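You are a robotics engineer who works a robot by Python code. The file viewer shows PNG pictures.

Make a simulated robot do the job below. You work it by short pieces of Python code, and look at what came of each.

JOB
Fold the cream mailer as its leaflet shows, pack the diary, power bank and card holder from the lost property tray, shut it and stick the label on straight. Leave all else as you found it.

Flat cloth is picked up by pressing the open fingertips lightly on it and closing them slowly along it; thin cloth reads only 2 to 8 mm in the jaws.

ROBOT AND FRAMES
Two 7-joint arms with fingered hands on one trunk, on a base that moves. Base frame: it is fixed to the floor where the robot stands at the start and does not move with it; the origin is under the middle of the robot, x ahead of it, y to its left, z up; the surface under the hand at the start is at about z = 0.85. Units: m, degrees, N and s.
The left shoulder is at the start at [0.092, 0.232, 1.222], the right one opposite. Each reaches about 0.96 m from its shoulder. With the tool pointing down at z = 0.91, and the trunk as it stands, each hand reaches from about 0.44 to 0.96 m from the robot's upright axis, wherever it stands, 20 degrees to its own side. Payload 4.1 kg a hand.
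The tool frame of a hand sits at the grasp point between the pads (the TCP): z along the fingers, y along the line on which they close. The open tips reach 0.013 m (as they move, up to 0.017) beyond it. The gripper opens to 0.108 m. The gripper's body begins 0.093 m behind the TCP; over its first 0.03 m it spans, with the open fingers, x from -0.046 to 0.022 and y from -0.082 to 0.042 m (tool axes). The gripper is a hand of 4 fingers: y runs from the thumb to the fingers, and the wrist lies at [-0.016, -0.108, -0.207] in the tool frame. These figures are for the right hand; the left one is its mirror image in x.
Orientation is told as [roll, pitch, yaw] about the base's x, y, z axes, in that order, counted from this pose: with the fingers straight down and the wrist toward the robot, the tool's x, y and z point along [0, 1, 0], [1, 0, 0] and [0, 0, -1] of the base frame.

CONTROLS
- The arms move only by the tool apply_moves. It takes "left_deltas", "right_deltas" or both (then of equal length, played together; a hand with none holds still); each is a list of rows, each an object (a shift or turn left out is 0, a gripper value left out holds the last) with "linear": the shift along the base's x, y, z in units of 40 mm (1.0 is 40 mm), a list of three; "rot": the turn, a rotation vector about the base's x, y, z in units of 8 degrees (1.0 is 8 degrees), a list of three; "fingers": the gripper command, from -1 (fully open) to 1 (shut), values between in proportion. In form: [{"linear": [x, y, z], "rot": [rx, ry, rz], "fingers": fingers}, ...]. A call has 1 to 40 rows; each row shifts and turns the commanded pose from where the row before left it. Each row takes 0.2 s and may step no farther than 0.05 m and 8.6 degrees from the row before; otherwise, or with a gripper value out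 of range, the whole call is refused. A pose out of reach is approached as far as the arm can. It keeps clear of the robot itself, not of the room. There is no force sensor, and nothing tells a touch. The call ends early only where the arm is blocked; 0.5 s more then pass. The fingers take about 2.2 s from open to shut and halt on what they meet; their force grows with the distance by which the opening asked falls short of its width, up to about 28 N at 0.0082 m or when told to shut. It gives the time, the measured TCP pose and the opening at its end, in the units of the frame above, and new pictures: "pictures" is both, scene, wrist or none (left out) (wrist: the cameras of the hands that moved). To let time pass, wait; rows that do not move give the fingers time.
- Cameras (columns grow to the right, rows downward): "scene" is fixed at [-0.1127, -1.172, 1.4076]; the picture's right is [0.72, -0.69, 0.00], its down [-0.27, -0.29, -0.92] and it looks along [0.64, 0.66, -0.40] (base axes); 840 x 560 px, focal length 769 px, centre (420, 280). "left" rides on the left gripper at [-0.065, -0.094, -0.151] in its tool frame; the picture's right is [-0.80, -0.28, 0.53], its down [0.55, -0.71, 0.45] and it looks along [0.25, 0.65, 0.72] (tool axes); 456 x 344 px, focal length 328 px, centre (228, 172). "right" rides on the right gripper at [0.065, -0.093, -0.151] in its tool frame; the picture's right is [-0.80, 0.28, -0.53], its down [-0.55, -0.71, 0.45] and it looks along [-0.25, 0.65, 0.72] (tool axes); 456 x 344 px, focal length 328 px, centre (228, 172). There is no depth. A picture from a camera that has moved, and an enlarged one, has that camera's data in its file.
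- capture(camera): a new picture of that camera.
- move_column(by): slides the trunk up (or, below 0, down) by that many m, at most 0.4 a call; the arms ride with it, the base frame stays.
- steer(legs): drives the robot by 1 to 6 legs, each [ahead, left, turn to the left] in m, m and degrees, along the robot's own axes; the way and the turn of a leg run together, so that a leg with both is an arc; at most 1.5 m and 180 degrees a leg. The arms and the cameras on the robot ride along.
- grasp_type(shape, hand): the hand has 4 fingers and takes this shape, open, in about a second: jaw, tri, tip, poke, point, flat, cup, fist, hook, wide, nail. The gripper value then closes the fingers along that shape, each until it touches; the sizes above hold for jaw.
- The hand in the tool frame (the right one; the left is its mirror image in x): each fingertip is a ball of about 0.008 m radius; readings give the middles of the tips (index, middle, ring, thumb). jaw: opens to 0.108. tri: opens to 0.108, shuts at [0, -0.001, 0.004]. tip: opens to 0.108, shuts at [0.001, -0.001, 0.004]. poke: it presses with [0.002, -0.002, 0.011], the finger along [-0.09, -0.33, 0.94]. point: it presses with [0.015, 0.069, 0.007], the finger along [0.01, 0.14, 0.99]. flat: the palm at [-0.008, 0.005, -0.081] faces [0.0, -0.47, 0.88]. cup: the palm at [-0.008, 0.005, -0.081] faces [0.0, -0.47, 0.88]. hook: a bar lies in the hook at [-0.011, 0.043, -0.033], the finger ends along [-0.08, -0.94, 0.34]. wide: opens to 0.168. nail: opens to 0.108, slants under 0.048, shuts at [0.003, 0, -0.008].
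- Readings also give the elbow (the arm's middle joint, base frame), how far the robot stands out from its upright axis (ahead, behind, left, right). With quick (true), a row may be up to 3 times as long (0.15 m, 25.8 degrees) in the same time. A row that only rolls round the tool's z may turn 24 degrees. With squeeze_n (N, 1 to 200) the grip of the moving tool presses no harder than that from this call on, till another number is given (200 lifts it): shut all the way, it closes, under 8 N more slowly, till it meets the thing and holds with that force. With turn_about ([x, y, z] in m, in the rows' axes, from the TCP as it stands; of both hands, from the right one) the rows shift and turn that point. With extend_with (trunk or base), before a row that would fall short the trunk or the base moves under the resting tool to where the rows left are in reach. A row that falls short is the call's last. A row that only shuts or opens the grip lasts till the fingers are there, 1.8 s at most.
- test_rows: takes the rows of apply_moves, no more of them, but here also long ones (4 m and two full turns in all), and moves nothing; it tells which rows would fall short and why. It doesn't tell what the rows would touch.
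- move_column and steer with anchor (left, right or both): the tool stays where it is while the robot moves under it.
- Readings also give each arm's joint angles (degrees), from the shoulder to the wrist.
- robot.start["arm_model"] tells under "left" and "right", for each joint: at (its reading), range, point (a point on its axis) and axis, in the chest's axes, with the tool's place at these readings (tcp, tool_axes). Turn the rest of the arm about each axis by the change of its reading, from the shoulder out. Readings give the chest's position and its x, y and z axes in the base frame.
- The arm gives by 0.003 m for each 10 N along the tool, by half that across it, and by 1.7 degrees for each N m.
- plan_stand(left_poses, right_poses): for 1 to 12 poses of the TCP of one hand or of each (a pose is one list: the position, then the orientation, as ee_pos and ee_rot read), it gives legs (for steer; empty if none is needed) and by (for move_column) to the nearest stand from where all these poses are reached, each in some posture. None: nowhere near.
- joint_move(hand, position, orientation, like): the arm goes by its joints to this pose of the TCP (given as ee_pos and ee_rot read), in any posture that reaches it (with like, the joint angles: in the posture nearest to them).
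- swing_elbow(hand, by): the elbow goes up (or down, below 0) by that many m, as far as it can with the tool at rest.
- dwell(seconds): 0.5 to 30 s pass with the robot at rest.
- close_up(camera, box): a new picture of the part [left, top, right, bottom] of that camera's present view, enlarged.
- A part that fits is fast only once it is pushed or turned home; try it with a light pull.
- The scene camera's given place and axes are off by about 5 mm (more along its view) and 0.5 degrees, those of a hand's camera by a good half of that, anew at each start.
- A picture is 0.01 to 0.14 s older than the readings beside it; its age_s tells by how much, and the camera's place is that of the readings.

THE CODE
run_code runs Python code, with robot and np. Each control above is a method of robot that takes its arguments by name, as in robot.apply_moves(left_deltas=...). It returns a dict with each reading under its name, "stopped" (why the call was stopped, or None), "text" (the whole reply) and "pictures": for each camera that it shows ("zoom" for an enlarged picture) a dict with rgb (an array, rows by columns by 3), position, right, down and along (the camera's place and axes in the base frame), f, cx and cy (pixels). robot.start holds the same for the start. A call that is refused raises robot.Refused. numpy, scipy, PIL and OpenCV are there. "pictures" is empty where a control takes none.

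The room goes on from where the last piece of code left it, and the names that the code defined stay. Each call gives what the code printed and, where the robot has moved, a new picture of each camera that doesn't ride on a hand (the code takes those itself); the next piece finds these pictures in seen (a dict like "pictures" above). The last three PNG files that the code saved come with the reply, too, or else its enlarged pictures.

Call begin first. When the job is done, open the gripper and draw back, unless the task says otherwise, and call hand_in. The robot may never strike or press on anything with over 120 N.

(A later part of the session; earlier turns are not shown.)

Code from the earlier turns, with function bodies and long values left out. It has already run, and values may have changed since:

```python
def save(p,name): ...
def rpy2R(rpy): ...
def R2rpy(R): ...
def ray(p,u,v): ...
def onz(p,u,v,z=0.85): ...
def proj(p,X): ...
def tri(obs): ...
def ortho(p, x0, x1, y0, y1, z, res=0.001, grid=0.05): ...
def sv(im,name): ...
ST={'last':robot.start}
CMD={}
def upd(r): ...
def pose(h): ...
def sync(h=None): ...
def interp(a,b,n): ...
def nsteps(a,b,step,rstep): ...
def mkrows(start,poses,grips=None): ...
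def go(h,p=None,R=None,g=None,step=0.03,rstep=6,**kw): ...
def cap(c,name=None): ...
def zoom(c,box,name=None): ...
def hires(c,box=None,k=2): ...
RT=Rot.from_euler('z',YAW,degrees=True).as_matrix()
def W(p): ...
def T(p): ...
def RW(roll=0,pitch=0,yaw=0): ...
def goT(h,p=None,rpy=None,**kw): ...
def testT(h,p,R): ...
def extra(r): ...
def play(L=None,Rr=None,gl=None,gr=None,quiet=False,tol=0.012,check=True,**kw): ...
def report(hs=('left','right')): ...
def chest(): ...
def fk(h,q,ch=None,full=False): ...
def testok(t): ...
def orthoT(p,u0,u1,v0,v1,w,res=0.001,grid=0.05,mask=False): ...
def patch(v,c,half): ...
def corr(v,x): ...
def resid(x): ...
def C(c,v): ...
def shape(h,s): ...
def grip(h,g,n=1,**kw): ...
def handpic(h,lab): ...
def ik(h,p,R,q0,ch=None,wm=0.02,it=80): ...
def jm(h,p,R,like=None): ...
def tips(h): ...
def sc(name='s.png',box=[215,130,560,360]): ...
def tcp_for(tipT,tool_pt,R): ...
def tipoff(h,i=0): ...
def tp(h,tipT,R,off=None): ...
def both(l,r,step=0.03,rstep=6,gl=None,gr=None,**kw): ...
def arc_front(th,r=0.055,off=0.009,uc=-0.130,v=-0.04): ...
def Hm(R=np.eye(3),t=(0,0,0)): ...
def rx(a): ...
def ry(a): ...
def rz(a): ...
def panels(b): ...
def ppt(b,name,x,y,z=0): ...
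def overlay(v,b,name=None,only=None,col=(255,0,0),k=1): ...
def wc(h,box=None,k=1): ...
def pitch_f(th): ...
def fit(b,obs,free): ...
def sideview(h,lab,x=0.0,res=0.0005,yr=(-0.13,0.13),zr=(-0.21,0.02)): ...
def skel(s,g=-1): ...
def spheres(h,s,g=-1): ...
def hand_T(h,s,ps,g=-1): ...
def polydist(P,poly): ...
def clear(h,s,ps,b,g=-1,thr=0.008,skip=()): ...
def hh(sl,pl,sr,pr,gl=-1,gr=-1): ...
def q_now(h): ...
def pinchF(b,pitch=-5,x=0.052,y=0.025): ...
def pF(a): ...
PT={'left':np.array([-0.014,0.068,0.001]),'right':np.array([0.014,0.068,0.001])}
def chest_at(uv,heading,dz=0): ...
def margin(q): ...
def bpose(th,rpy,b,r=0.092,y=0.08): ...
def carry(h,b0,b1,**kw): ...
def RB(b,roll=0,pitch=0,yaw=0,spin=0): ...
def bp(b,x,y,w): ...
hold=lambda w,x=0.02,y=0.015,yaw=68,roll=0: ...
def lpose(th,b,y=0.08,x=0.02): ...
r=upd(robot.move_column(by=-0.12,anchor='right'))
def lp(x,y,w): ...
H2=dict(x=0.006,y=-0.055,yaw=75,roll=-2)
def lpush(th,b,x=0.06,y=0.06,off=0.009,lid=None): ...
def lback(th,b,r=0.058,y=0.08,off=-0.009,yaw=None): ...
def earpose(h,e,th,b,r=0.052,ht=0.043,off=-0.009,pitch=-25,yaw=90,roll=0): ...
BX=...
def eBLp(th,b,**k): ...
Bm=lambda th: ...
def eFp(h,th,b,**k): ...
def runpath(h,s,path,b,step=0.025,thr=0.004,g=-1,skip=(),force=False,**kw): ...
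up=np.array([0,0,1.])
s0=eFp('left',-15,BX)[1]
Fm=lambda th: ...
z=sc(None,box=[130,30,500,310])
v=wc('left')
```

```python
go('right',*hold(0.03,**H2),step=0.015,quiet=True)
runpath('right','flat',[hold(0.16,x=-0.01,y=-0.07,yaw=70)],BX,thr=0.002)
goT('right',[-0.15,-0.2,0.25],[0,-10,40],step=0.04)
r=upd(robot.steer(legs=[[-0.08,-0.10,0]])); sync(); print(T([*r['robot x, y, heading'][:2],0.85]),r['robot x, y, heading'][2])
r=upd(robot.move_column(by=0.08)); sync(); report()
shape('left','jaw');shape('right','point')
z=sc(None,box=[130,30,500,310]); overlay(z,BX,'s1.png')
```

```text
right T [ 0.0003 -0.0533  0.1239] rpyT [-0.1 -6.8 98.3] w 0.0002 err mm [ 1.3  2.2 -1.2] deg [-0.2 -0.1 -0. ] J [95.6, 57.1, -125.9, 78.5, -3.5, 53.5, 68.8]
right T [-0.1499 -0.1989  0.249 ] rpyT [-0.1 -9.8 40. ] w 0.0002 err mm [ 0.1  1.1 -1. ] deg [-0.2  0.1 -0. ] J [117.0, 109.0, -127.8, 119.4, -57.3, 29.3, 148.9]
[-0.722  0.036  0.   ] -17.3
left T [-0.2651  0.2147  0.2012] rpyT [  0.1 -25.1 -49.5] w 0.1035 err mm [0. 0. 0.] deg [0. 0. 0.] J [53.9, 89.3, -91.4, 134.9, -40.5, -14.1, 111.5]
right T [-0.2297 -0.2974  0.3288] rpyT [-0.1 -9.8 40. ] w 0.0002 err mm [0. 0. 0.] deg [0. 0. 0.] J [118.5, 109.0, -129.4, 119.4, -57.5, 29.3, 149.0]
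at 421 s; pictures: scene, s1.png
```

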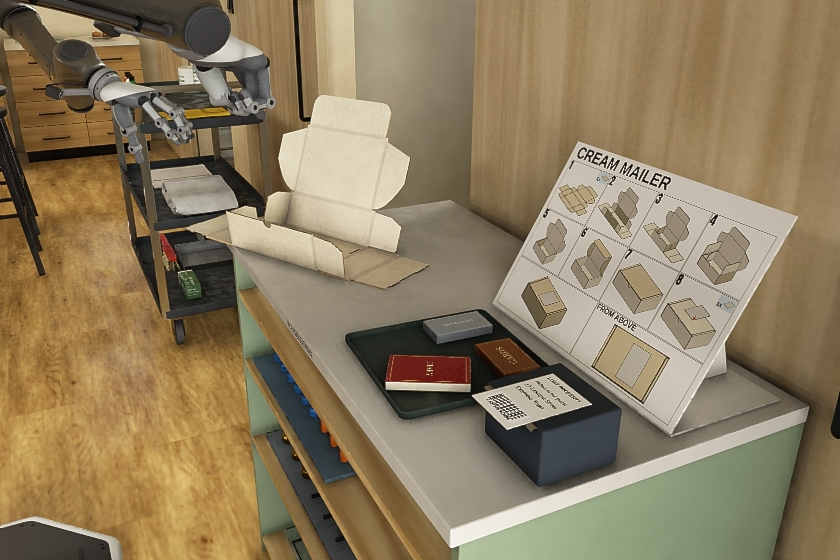

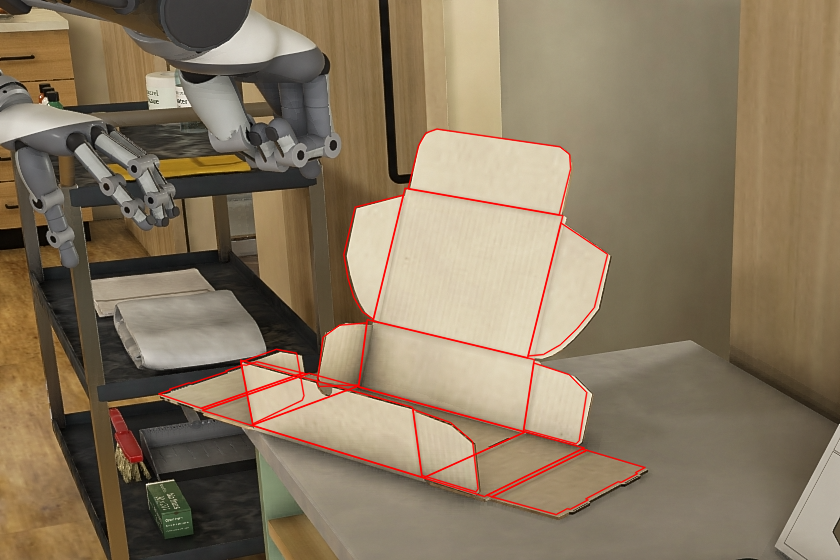

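```python
BX=fit(BX,[(z,'iR',(0.071,0.069),(649,470)),(z,'iR',(0.071,-0.069),(560,517)),(z,'iL',(0.071,0.069),(159,393)),(z,'F',(0.072,0.1145),(414,409)),(z,'F',(0.072,-0.1145),(241,359)),(z,'lid',(0.1455,-0.106),(566,216)),(z,'dR',(0.064,0.116),(611,255)),(z,'B',(0.0735,-0.1145),(537,360)),(z,'dL',(0.064,-0.116),(356,207))],['u','v','yaw','F','B','lid'])
def pinchW(h,b,y=0.02,x=0.050,pitch=-10,dyaw=0):
    return tp(h,ppt(b,'F',x,y),RB(b,0,pitch,dyaw),[0,0,0.003])
B4=dict(BX,u=-0.03,v=0.04,yaw=-45)
pp=pinchW('left',BX,y=-0.022); pe=pinchW('left',B4,y=-0.022)
q=np.array([50,40,-60,110,20,-70,80.])
for x in [pp]+interp(pp,pe,4):
    q,e1,e2=ik('left',*x,q); print(np.round(q),round(e1,4))
    if x is pp: q0=q.copy()
print(clear('left','jaw',pp,BX,g=0.4,thr=0.012))
q,e1,e2=ik('right',W([-0.2,-0.3,0.28]),RW(0,-10,30),[50,70,-60,130,50,-50,50]);print(q,e1)
jm('right',[-0.2,-0.3,0.28],RW(0,-10,30),q)
q,e1,e2=ik('left',pp[0]+0.14*up,pp[1],q0)
jm('left',T(pp[0]+0.14*up),pp[1],q)
```

```text
{'u': -0.0296, 'v': 0.119, 'yaw': 28.4143, 'F': 82.677, 'B': 74.4699, 'lid': -8.3064} res 2.6
[  35.   15.  -57.   99.  -10. -104.   88.] 0.0
[ 32.  20. -54. 104.  -7. -90.  73.] 0.0
[ 34.  29. -56. 107.   3. -74.  62.] 0.0
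[ 37.  37. -58. 107.  17. -58.  49.] 0.0
[ 43.  43. -62. 104.  37. -42.  29.] 0.0
{}
[ 36.5328 102.6222 -47.627  137.7145  62.1599 -29.7815  38.4198] 1.823210907277309e-05
[]
right T [-0.2009 -0.3004  0.2792] rpyT [ -0.  -10.2  30.2] w 0.0002 err mm [-0.9 -0.4 -0.8] deg [ 0.1 -0.2  0.2] J [36.7, 103.7, -48.8, 138.8, 60.1, -28.6, 40.2]
[]
left T [-0.112   0.1     0.1965] rpyT [ -0.3 -10.   28.3] w 0.1057 err mm [0.2 0.7 1.5] deg [-0.3 -0.1 -0.2] J [75.2, 36.1, -84.7, 120.6, 37.4, -109.6, 125.2]
at 427 s; pictures: scene
```

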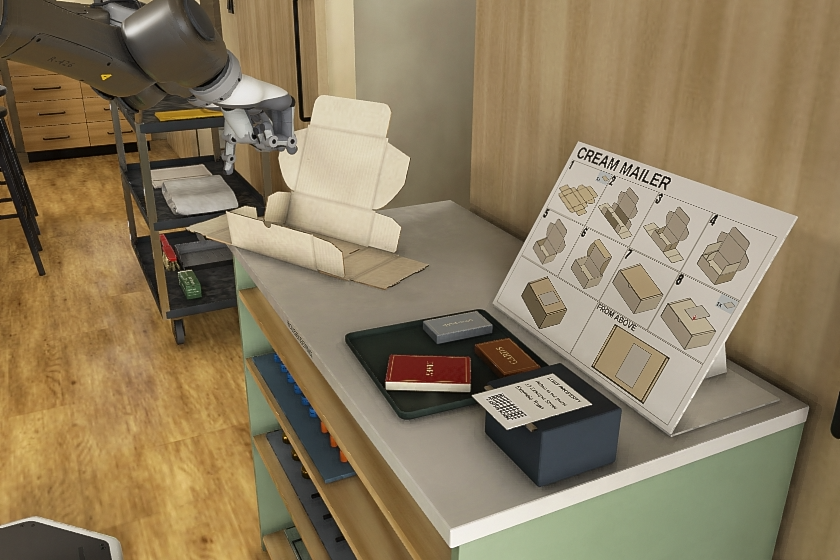

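```python
pp=pinchW('left',BX,y=-0.022,dyaw=-8)
go('left',pp[0]+0.06*up,pp[1],g=0.4,quiet=True); grip('left',0.4,3)
go('left',*pp,step=0.015)
grip('left',1,2,squeeze_n=15); print(ST['last']['left_fingertips'])
Bmid=dict(BX,u=-0.02,v=0.08,yaw=-10)
carry('left',BX,Bmid,step=0.006,rstep=2.5)
z=sc(None,box=[130,30,560,330]); overlay(z,Bmid,'s0.png')
carry('left',Bmid,B4,step=0.006,rstep=2.5)
z=sc(None,box=[130,30,560,330]); overlay(z,B4,'s1.png')
```

```text
left T [-0.1135  0.1002  0.0552] rpyT [  0.4 -10.   20.7] w 0.0317 err mm [-1.1  0.8  0.2] deg [0.4 0.1 0.4] J [68.0, 33.2, -99.4, 110.5, 22.3, -93.4, 126.4]
[[-0.0097, 0.0041, 0.0043], [0.0098, 0.003, 0.0035], [0.028, 0.001, 0.0012], [-0.0003, -0.01, 0.0026]]
left T [-0.0981  0.1154  0.0541] rpyT [  0.2  -9.9 -18.2] w 0.0 err mm [-1.1 -0.6 -0.9] deg [ 0.2  0.  -0.2] J [71.4, 47.5, -107.4, 111.1, 5.8, -52.8, 106.0]
left T [-0.0726  0.1116  0.0549] rpyT [  0.1  -9.9 -53. ] w 0.0 err mm [-0.2 -2.  -0.1] deg [ 0.1 -0.   0. ] J [74.1, 49.9, -109.8, 95.3, 0.7, -8.8, 87.5]
at 440 s; pictures: scene, s0.png, s1.png
```

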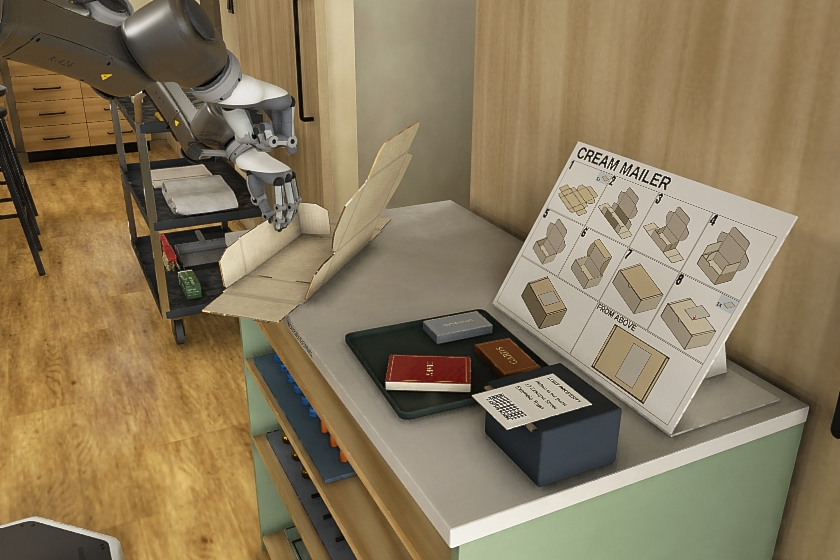

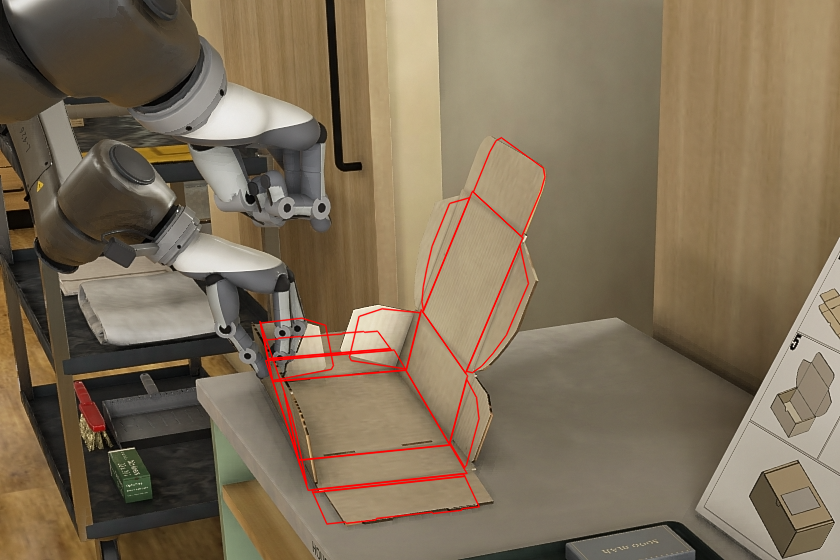

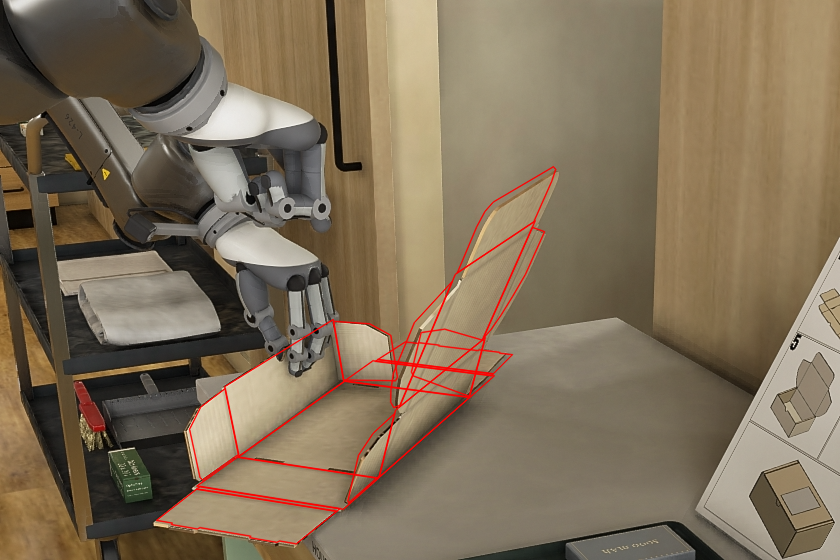

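```python
BX=fit(B4,[(z,'iR',(0.071,0.069),(297,545)),(z,'iR',(0.071,-0.069),(153,524)),(z,'sR',(0.074,-0.0755),(193,487)),(z,'F',(0.072,0.1145),(226,386)),(z,'F',(0.072,-0.1145),(333,321)),(z,'lid',(0.1455,-0.106),(461,281)),(z,'eBR',(0.069,0.006),(347,501))],['u','v','yaw','F','B','lid'])
def eBp(h,th,b,**k): return earpose(h,'eBL' if h=='left' else 'eBR',th,b,pitch=np.interp(th,[0,90],[-45,-28]),yaw=np.interp(th,[0,60],[100,88]),**k)
Bm=lambda th: dict(BX,B=np.interp(th,[0,30,90,130],[BX['B'],84,84,80]),lid=-8)
q=q_now('right')
for th in (-12,30,70,100,128):
    bb,ps=eBp('right',th,Bm(th)); q,e1,_=ik('right',*ps,q)
    print(th,clear('right','point',ps,bb,thr=0.01,skip=('idxT',)),np.round(q),round(e1,3),hh('jaw',CMD['left'],'point',ps,gl=1))
for th in (-15,30,70,100,128):
    bb,ps=eFp('right',th,dict(BX,eBR=95)); q,e1,_=ik('right',*ps,q)
    print(th,clear('right','point',ps,bb,thr=0.01,skip=('idxT',)),np.round(q),round(e1,3),hh('jaw',CMD['left'],'point',ps,gl=1))
```

```text
{'u': -0.0347, 'v': 0.0401, 'yaw': -44.1097, 'F': 87.7082, 'B': 78.8431, 'lid': -18.3935} res 2.2
-12 {'eBR': ('idx2', -3.4, 'out'), 'table': ('thb1', 6.0)} [ 28.  53. -67.  76.  20.  36.  32.] 0.0 ('idx1', 'idxT', 224)
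30 {'eBR': ('idx2', 1.8, 'out')} [ 18.  55. -56.  95.  20.  14.  28.] 0.0 ('idx1', 'idxT', 199)
70 {'eBR': ('idx2', 3.0, 'out')} [ 14.  50. -49. 106.  16.  -9.  29.] 0.0 ('idx1', 'idxT', 165)
100 {'eBR': ('idx2', 3.1, 'out')} [ 19.  49. -52. 107.  17. -16.  31.] 0.0 ('idx1', 'idxT', 139)
128 {'eBR': ('idx2', 2.9, 'out'), 'dR': ('rng0', 8.0, 'in')} [ 23.  47. -54. 104.  19. -16.  30.] 0.0 ('idx1', 'idxT', 125)
-15 {'eFR': ('idx2', -1.1, 'out')} [ -5.  30. -49. 124. -21. -45.  42.] 0.0 ('idx2', 'idxT', 165)
30 {'eFR': ('idx2', 1.7, 'out')} [  1.  40. -49. 123. -14. -39.  46.] 0.0 ('idx2', 'idxT', 163)
70 {'eFR': ('idx2', 2.7, 'out')} [ 10.  45. -52. 118.  -6. -32.  47.] 0.0 ('idx1', 'idxT', 143)
100 {'eFR': ('idx2', 2.7, 'out')} [ 15.  45. -54. 114.  -2. -30.  46.] 0.0 ('idx1', 'idxT', 119)
128 {'eFR': ('idx2', 2.0, 'out')} [ 18.  42. -56. 112.  -2. -31.  46.] 0.0 ('idx2', 'idxT', 94)
at 440 s; pictures: none, as the robot has not moved
```

```python
def eBp(h,th,b,**k): return earpose(h,'eBL' if h=='left' else 'eBR',th,b,pitch=np.interp(th,[0,90],[-38,-28]),yaw=np.interp(th,[0,60],[102,88]),**k)
s0=eBp('right',-14,BX)[1]; out=RT@rz(BX['yaw'])@[0,-1,0]
runpath('right','point',[(s0[0]+0.07*out+0.12*up,s0[1]),(s0[0]+0.05*out+0.01*up,s0[1]),s0],BX)
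v=wc('right'); overlay(v,BX,'r0.png',k=1.5)
play(Rr=[eBp('right',th,Bm(th))[1] for th in range(-10,129,5)])
robot.dwell(seconds=4)
v=wc('right'); overlay(v,dict(Bm(125),eBR=125),'r1.png',k=1.5)
play(Rr=[eBp('right',th,Bm(th))[1] for th in range(117,55,-8)])
v=wc('right'); overlay(v,dict(BX,eBR=95),'r2.png',k=1.5)
```

```text
right T [-0.0912 -0.2016 -0.0013] rpyT [  0.3 -38.   57.8] w 0.0002 err mm [-1.2  1.3 -0.8] deg [0.1 0.2 0.1] J [45.9, 60.8, -93.4, 86.1, 46.7, 33.9, 16.5]
right T [-0.1068 -0.1017  0.0224] rpyT [  0.  -28.1  43.8] w 0.0002 err mm [0.6 0.9 0.6] deg [ 0.1 -0.1 -0.1] J [13.5, 36.7, -35.0, 108.9, 38.9, -30.8, -1.4]
right T [-0.1431 -0.1432  0.0146] rpyT [  0.2 -31.2  43.6] w 0.1037 err mm [-0.9  0.5 -0.6] deg [ 0.1  0.1 -0.2] J [7.4, 43.6, -34.6, 112.2, 43.5, -21.9, -4.5]
at 456 s; pictures: scene, r0.png, r1.png, r2.png
```

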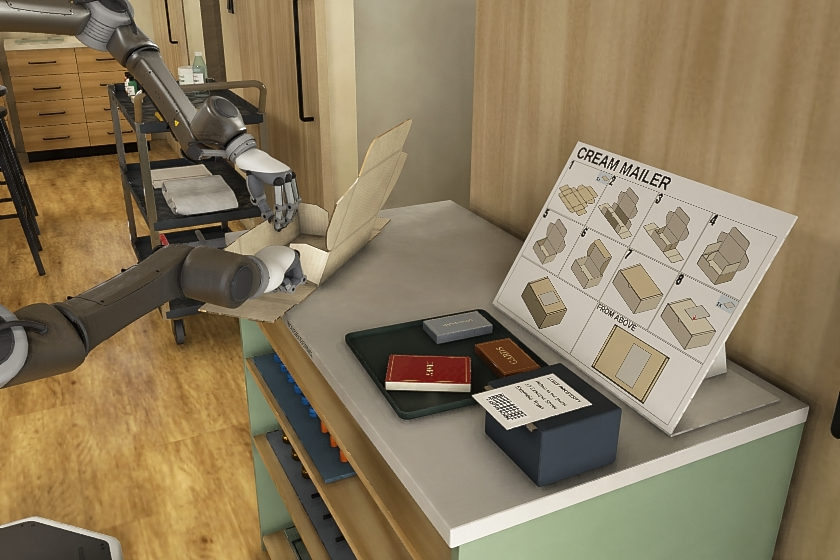

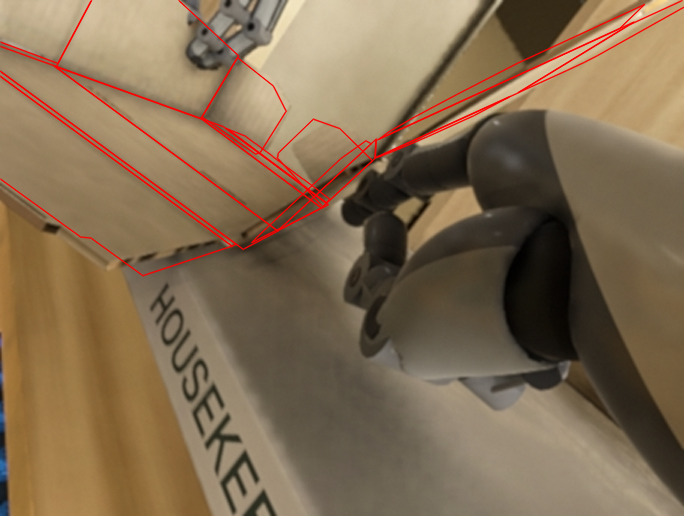

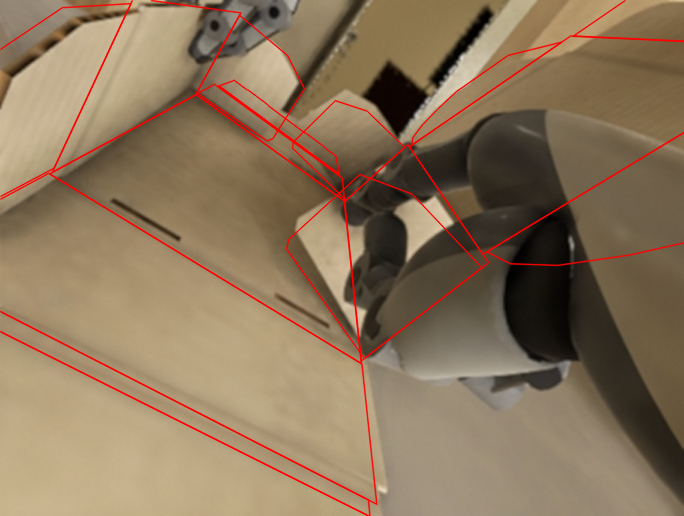

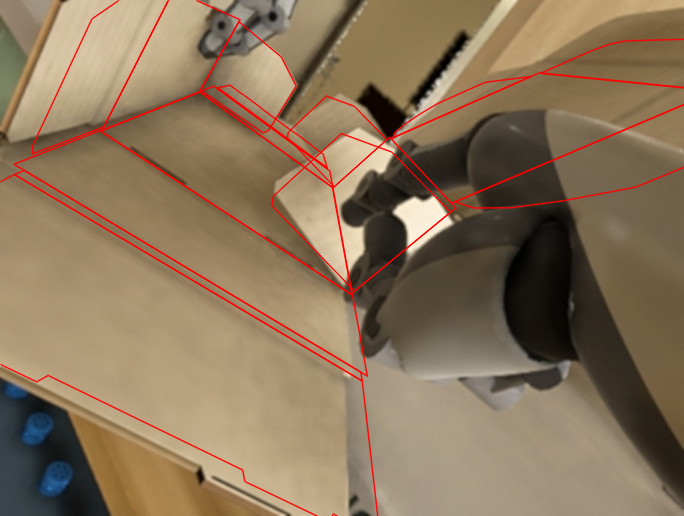

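```python
BX.update(eBR=95)
s0=eFp('right',-15,BX)[1]
runpath('right','point',[(CMD['right'][0]+0.03*out+0.06*up,CMD['right'][1]),(s0[0]+0.03*out+0.10*up,s0[1])],BX)
z=sc(None,box=[150,90,480,350]); overlay(z,BX,'s1.png')
v=wc('right'); overlay(v,BX,'r2.png',k=2)
```

```text
right T [-0.2907 -0.0684  0.1157] rpyT [  0.  -25.1  25.8] w 0.1037 err mm [-1.2  0.4 -1. ] deg [ 0.  -0.1 -0.1] J [-8.4, 23.3, -40.1, 144.2, -8.7, -63.6, 22.1]
at 459 s; pictures: scene, s1.png, r2.png
```

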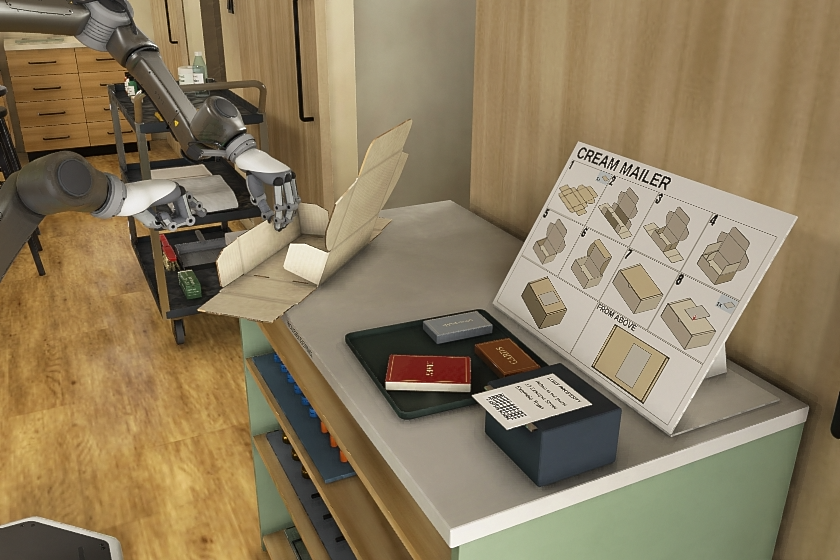

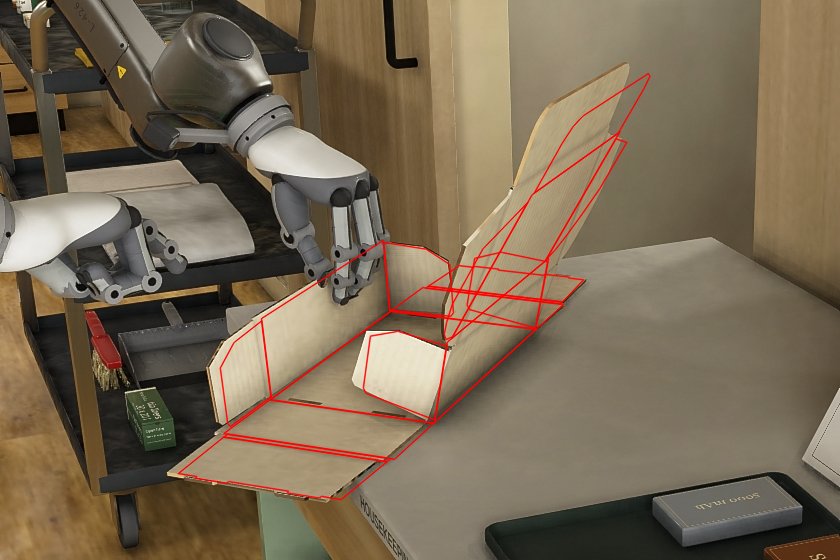

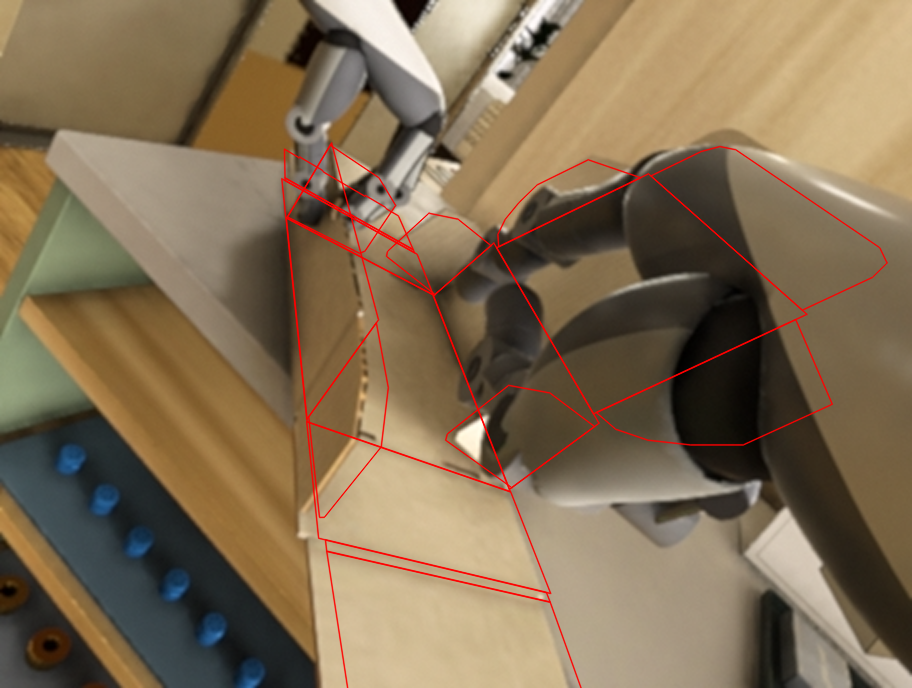

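```python
BX=fit(BX,[(z,'iR',(0.071,0.069),(331,501)),(z,'iR',(0.071,-0.069),(167,473)),(z,'sR',(0.074,-0.0755),(220,431)),(z,'F',(0.072,0.1145),(254,318)),(z,'F',(0.072,-0.1145),(384,242)),(z,'lid',(0.1455,-0.106),(512,188)),(z,'eBR',(0.069,0.006),(352,381)),(z,'B',(0.0735,-0.1145),(444,347)),(v,'sR',(0.074,-0.0755),(299/2,536/2)),(v,'sR',(0.074,0.0755),(545/2,597/2))],['u','v','yaw','F','B','lid','eBR'])
s0=eFp('right',-16,BX)[1]
runpath('right','point',[(s0[0]+0.06*up,s0[1]),s0],BX)
play(Rr=[eFp('right',th,BX)[1] for th in range(-10,128,5)])
robot.dwell(seconds=4)
v=wc('right'); overlay(v,dict(BX,eFR=125),'r1.png',k=1.5)
play(Rr=[eFp('right',th,BX)[1] for th in range(117,55,-8)])
go('right',CMD['right'][0]+0.06*out+0.06*up)
v=wc('right'); overlay(v,dict(BX,eFR=95),'r2.png',k=1.5)
z=sc(None,box=[150,90,480,350]); overlay(z,dict(BX,eFR=95),'s1.png')
```

```text
{'u': -0.0384, 'v': 0.0412, 'yaw': -45.333, 'F': 87.8489, 'B': 73.5493, 'lid': -6.508, 'eBR': 90.0128} res 4.4
right T [-0.2729 -0.0396  0.0158] rpyT [  0.  -24.7  24.6] w 0.1037 err mm [ 1.4  0.8 -1. ] deg [-0.1  0.3 -0.1] J [-12.9, 17.5, -41.0, 126.2, -15.2, -46.1, 22.5]
right T [-0.1655 -0.0505  0.0167] rpyT [ -0.2 -24.8  37.2] w 0.0001 err mm [ 0.2  0.7 -2.7] deg [-0.3  0.1  0.4] J [7.8, 30.4, -41.0, 116.0, 9.8, -39.6, 20.3]
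right T [-0.2132 -0.0817  0.0187] rpyT [  0.  -24.9  32.9] w 0.1038 err mm [-0.2  0.9 -0.5] deg [-0.1  0.1  0.1] J [-1.5, 31.3, -38.2, 122.8, 4.1, -40.5, 21.6]
right T [-0.2546 -0.1256  0.0773] rpyT [  0.  -24.9  32.9] w 0.1038 err mm [ 0.2  0.  -1.9] deg [-0.1  0.1  0.1] J [-6.1, 40.4, -34.2, 136.5, 7.6, -45.1, 24.0]
at 474 s; pictures: scene, r1.png, r2.png, s1.png
```

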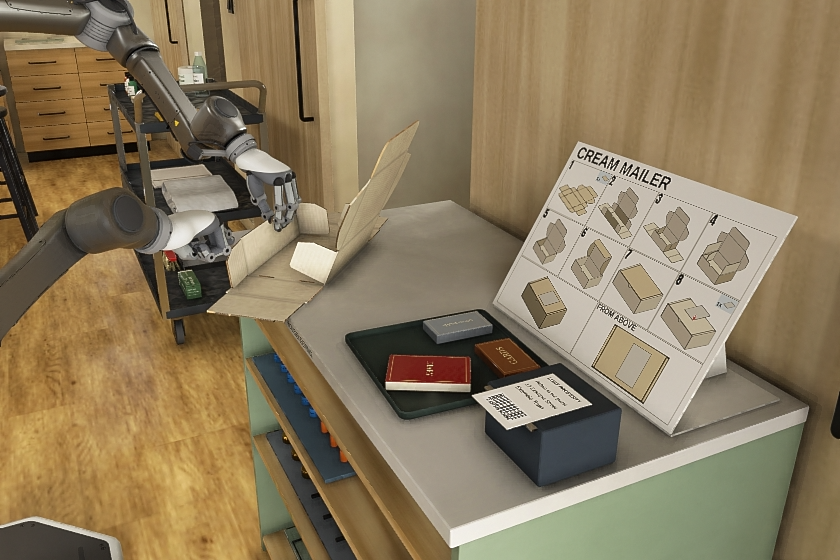

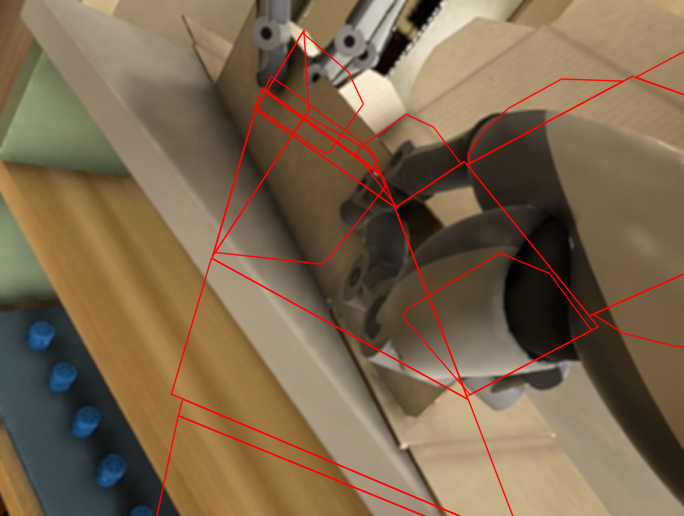

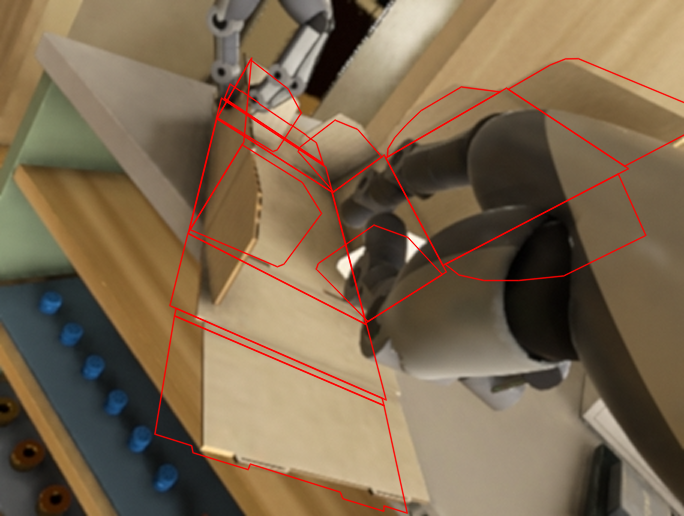

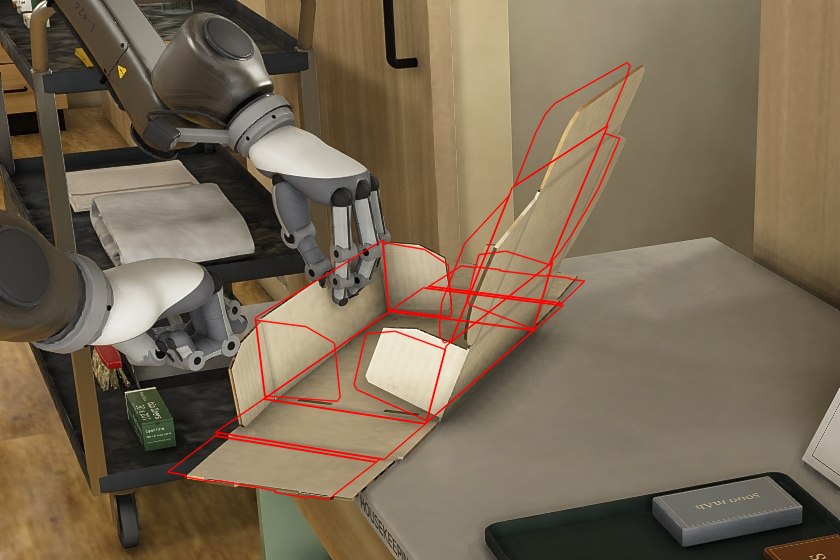

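```python
grip('left',0.4,2)
go('left',CMD['left'][0]+0.05*up,step=0.015,quiet=True)
z=sc(None,box=[150,90,480,350]); overlay(z,dict(BX,eFR=0),'s1.png')
v=wc('right'); overlay(v,dict(BX,eFR=0),'r2.png',k=2)
```

```text
at 478 s; pictures: scene, s1.png, r2.png
```

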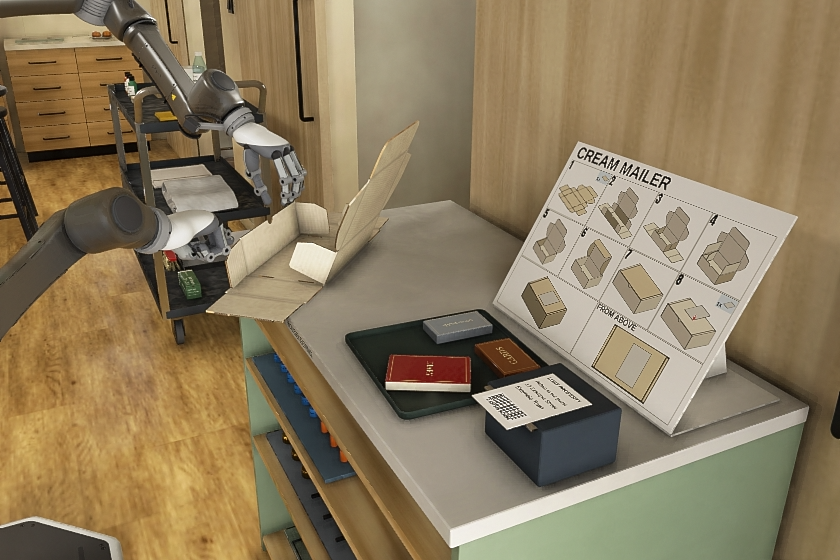

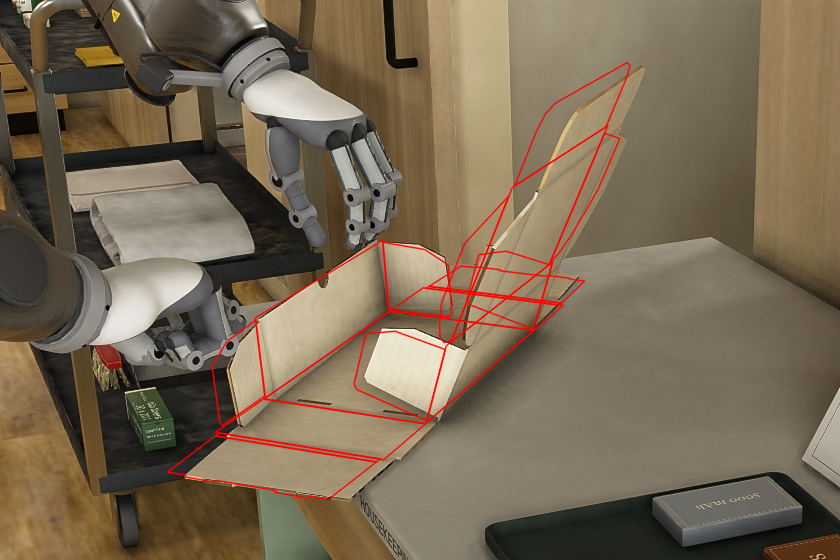

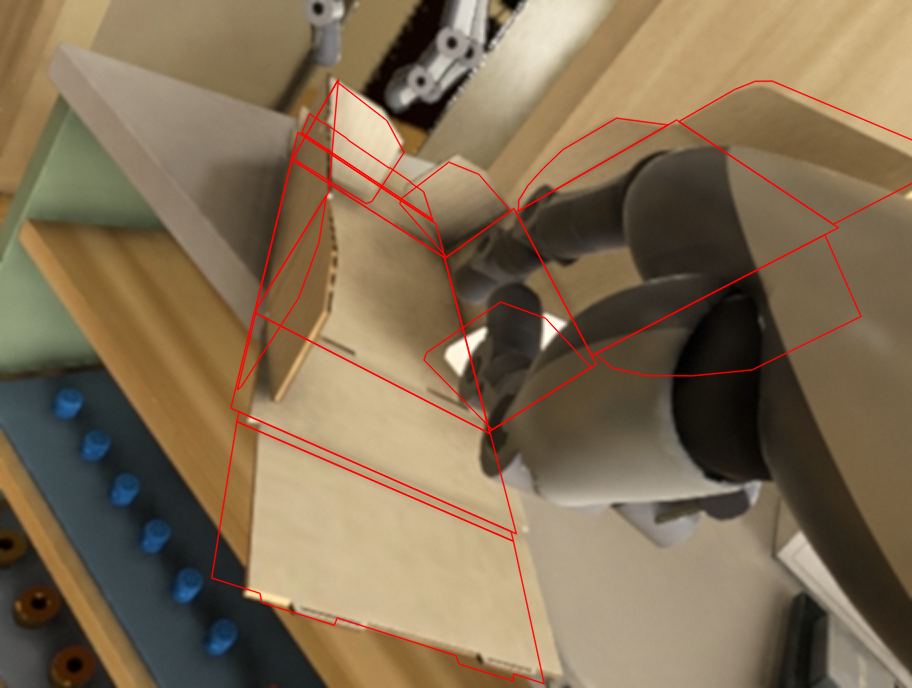

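```python
BX=fit(dict(BX,eFR=15),[(z,'iR',(0.071,0.069),(350,500)),(z,'iR',(0.071,-0.069),(185,477)),(z,'sR',(0.074,-0.0755),(234,434)),(z,'F',(0.072,0.1145),(260,320)),(z,'F',(0.072,-0.1145),(380,241)),(z,'lid',(0.1455,-0.106),(536,192)),(z,'eBR',(0.069,0.006),(365,378)),(z,'B',(0.0735,-0.1145),(467,348)),(z,'eFR',(0.069,-0.054),(229,367)),(v,'sR',(0.074,-0.0755),(248/2,420/2)),(v,'sR',(0.074,0.0755),(526/2,529/2)),(v,'iR',(0.071,-0.069),(245/2,593/2)),(v,'eFR',(0.069,-0.006),(277/2,398/2))],['u','v','yaw','F','B','lid','eBR','eFR'])
def holdJ(h,b,w,x=0.0,y=0.0,yaw=0,pitch=-1): return tp(h,bp(b,x,y,w),RB(b,0,pitch,yaw),[0,0,0])
print(clear('left','jaw',holdJ('left',BX,0.0155,y=0.01),BX,g=-0.3,thr=0.015))
go('left',*holdJ('left',BX,0.11,y=0.01),g=-0.3); grip('left',-0.3,2)
runpath('left','jaw',[holdJ('left',BX,0.025,y=0.01)],BX,g=-0.3,step=0.02)
go('left',*holdJ('left',BX,0.0105,y=0.01),step=0.005); print(tips('left'))
s0=eFp('right',-5,BX)[1]
runpath('right','point',[(s0[0]+0.06*up,s0[1]),s0],BX)
print([hh('jaw',CMD['left'],'point',eFp('right',th,BX)[1],gl=-0.3) for th in (90,128)])
play(Rr=[eFp('right',th,BX)[1] for th in range(0,71,5)])
v=wc('right'); overlay(v,dict(BX,eFR=70),'r1.png',k=1.5)
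z=sc(None,box=[150,90,480,350]); overlay(z,dict(BX,eFR=70),'s1.png')
```

```text
{'u': -0.0335, 'v': 0.041, 'yaw': -43.2482, 'F': 85.4869, 'B': 67.5827, 'lid': -1.2782, 'eBR': 86.4972, 'eFR': 4.9084} res 6.5
{'base': ('thbT', 0.5, 'in'), 'table': ('thbT', 2.8)}
left T [-0.0278  0.0493  0.1086] rpyT [ -0.   -0.9 -43. ] w 0.07 err mm [-1.2  1.  -1.4] deg [0.1 0.1 0.2] J [98.0, 34.4, -129.6, 90.8, 23.6, -10.9, 99.5]
left T [-0.0274  0.046   0.025 ] rpyT [  0.2  -1.  -43. ] w 0.0704 err mm [-0.8 -2.3  0. ] deg [ 0.1 -0.1  0.3] J [85.8, 31.2, -124.5, 82.6, 19.6, -12.7, 95.8]
left T [-0.0259  0.047   0.0165] rpyT [  0.3  -0.4 -43.2] w 0.0705 err mm [ 0.8 -1.3  6. ] deg [0.6 0.2 0.1] J [85.0, 30.1, -124.8, 80.8, 20.2, -12.0, 95.2]
[[ 0.0005  0.0113  0.0133]
 [ 0.0106  0.0256  0.0126]
 [ 0.0247  0.0373  0.0163]
 [-0.0544  0.0811  0.0127]]
right T [-0.2649 -0.0571  0.0162] rpyT [  0.  -24.9  26.9] w 0.1038 err mm [-1.8 -0.2 -0.3] deg [-0.   0.1  0.1] J [-9.8, 23.6, -41.0, 126.0, -11.7, -44.3, 25.7]
[('cam', 'idx1', 113), ('thb1', 'idxT', 83)]
right T [-0.1952 -0.0886  0.0216] rpyT [  0.1 -25.   36. ] w 0.0 err mm [ 0.6 -1.7  0.5] deg [ 0.1  0.1 -0. ] J [3.3, 36.4, -40.3, 120.8, 8.6, -37.1, 23.5]
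at 487 s; pictures: scene, r1.png, s1.png
```

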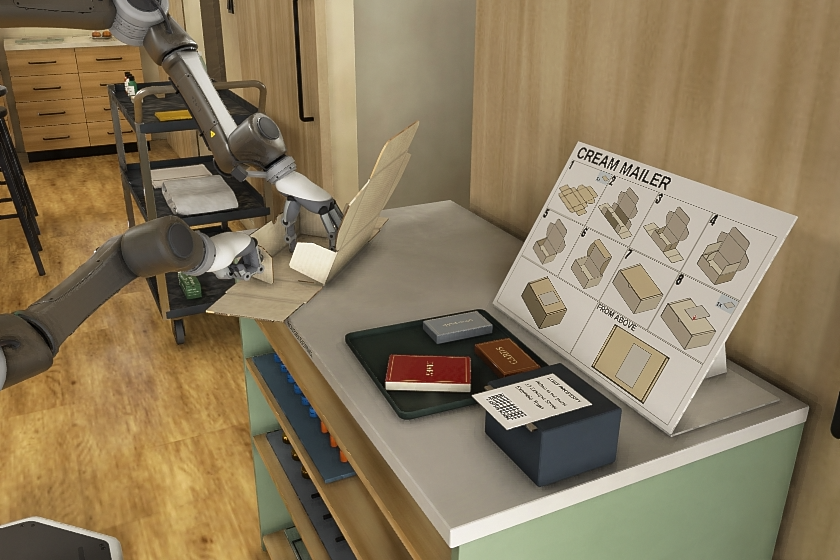

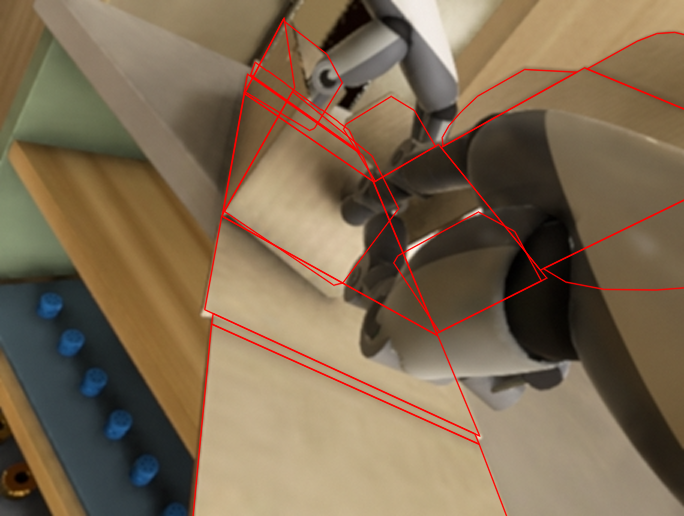

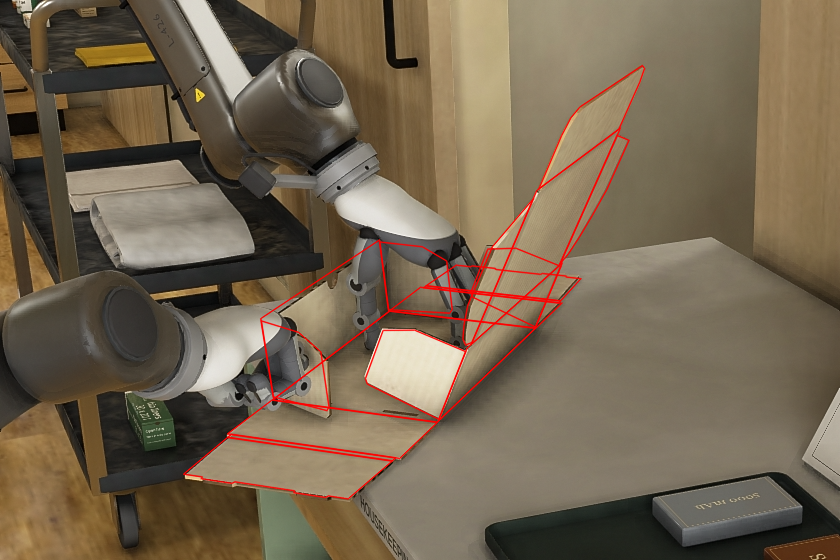

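```python
play(Rr=[eFp('right',th,BX)[1] for th in range(75,131,5)])
robot.dwell(seconds=4)
play(Rr=[eFp('right',th,BX)[1] for th in range(120,55,-8)])
go('right',CMD['right'][0]+0.10*out+0.04*up)
BX['eFR']=95
v=wc('right'); overlay(v,BX,'r2.png',k=2)
z=sc(None,box=[190,190,400,330]); overlay(z,BX,'s1.png'); save(z,'s2.png')
```

```text
right T [-0.1574 -0.0502  0.0223] rpyT [  0.2 -25.1  38.5] w 0.1034 err mm [ 0.1 -0.   1.2] deg [ 0.2  0.  -0.2] J [10.6, 33.0, -43.0, 114.8, 11.4, -37.4, 22.5]
right T [-0.2096 -0.0865  0.0205] rpyT [  0.3 -25.   34.3] w 0.0002 err mm [ 0.5  1.1 -0. ] deg [0.2 0.2 0.2] J [0.4, 34.7, -39.6, 122.5, 5.3, -38.6, 24.0]
right T [-0.28   -0.1595  0.061 ] rpyT [  0.4 -25.   34.2] w 0.0002 err mm [-0.4 -0.1  0.5] deg [0.3 0.2 0.2] J [-11.6, 47.8, -33.1, 135.6, 8.3, -35.1, 25.5]
at 498 s; pictures: scene, r2.png, s1.png, s2.png
```

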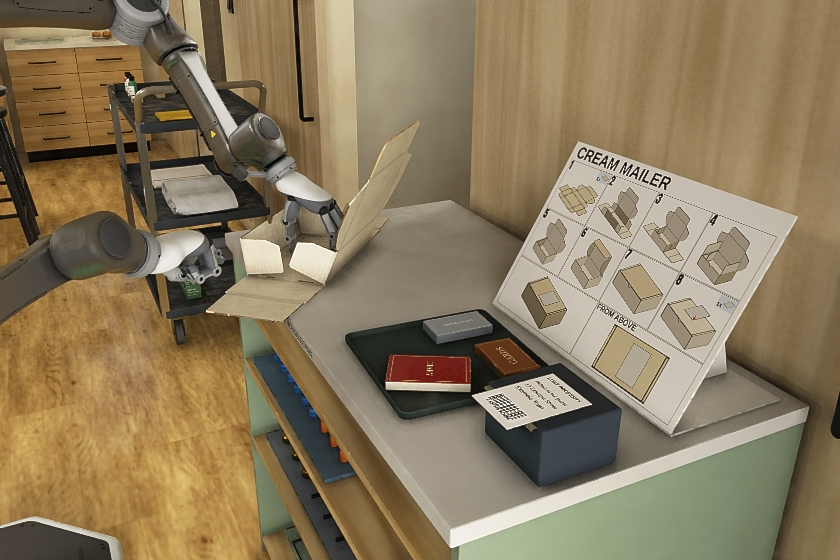

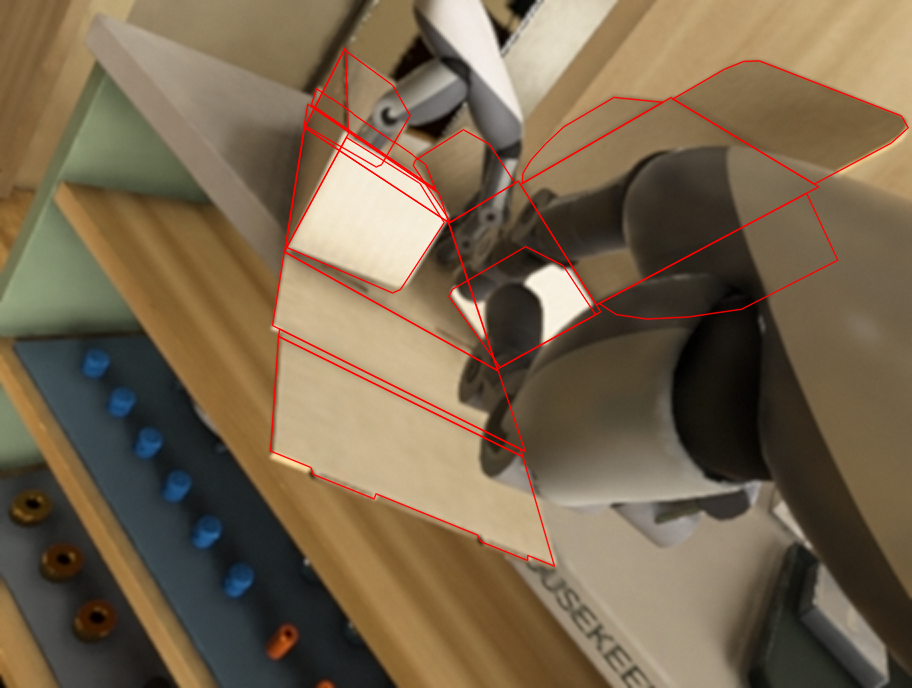

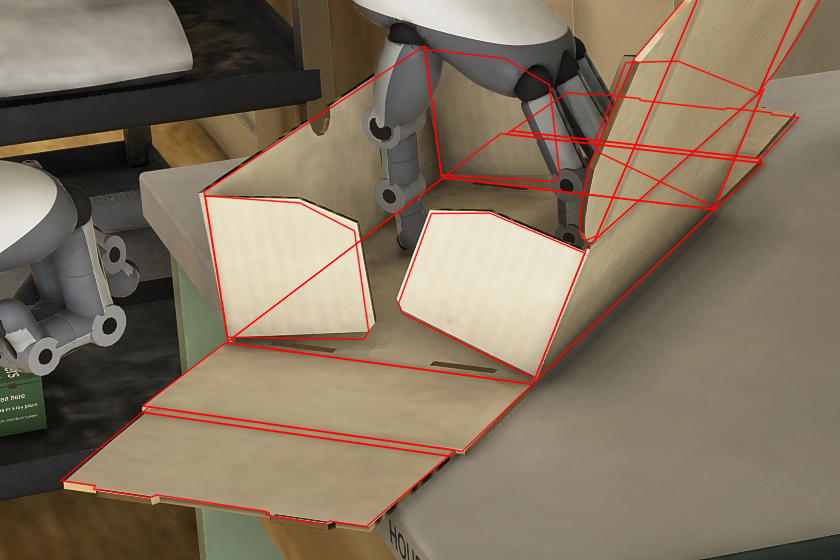

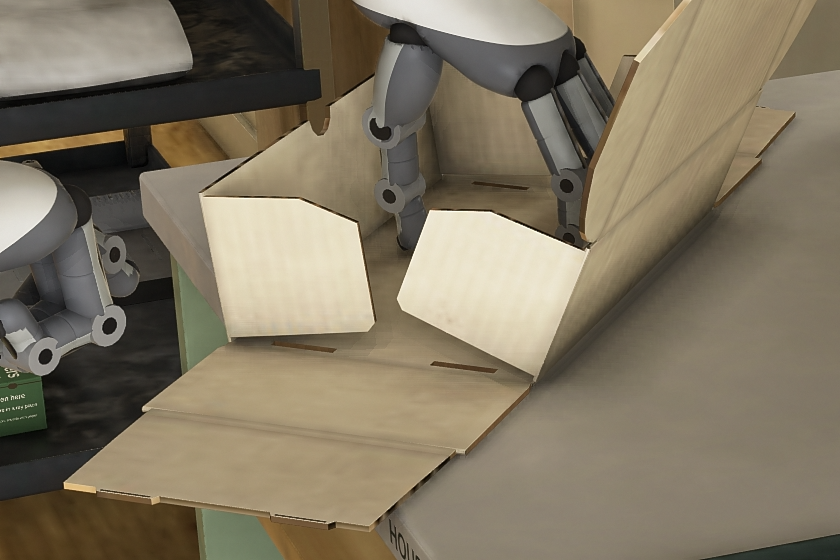

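```python
BX.update(eFR=102,F=84)
def sidepose(h,th,phi,b,rho=0.025,y=-0.012,off=-0.009,pitch=None,yaw=90):
    s='L' if h=='left' else 'R'; sg=-1 if h=='left' else 1
    bb=dict(b,**{'s'+s:th,'a'+s:phi/2,'b'+s:phi/2})
    if pitch is None: pitch=np.interp(th+phi,[0,40,90,140,190],[-72,-68,-55,-35,-18])
    return bb,tp(h,ppt(bb,'i'+s,rho,sg*y,off),RB(b,0,pitch,sg*yaw),PT[h])
q=q_now('right')
for th,phi,rho in [(-12,0,0.035),(0,0,0.035),(20,2,0.03),(45,4,0.025),(70,5,0.025),(89,6,0.025),(89,20,0.035),(89,50,0.045),(89,90,0.045)]:
    bb,ps=sidepose('right',th,phi,BX,rho); q,e1,_=ik('right',*ps,q)
    print(th,phi,clear('right','point',ps,dict(bb,sR=max(th,0)),thr=0.008,skip=('idxT',)),np.round(q),round(e1,3),hh('jaw',CMD['left'],'point',ps,gl=-0.3),clear('left','jaw',CMD['left'],bb,g=-0.3,thr=0.015).get('iR'))
```

```text
-12 0 {} [  7.  29. -51.  58.  16.  67.  13.] 0.0 ('idxT', 'idxT', 222) None
0 0 {'iR': ('idx2', -4.7, 'out')} [  5.  32. -49.  66.  16.  62.  13.] 0.0 ('idxT', 'idxT', 224) None
20 2 {'iR': ('idx2', 0.5, 'out')} [  2.  36. -46.  79.  16.  51.  14.] 0.0 ('cam', 'idxT', 202) None
45 4 {'iR': ('idx2', 2.8, 'out')} [  2.  39. -44.  91.  16.  37.  14.] 0.0 ('cam', 'idxT', 161) None
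70 5 {'iR': ('idx2', 4.3, 'out')} [  4.  40. -42. 100.  15.  21.  17.] 0.0 ('cam', 'idxT', 122) None
89 6 {'iR': ('idx2', 5.1, 'out')} [  7.  40. -43. 104.  15.   9.  19.] 0.0 ('cam', 'idxT', 97) None
89 20 {'iR': ('idx2', 5.4, 'out')} [ 10.  42. -43. 108.  13.  -0.  23.] 0.0 ('cam', 'idxT', 87) None
89 50 {'iR': ('idx2', 5.7, 'out')} [ 19.  46. -49. 113.  15. -17.  30.] 0.0 ('palm', 'idxT', 64) None
89 90 {'iR': ('idx2', 5.0, 'out')} [ 31.  49. -58. 113.  23. -31.  33.] 0.0 ('palm', 'idxT', 51) None
at 498 s; pictures: none, as the robot has not moved
```

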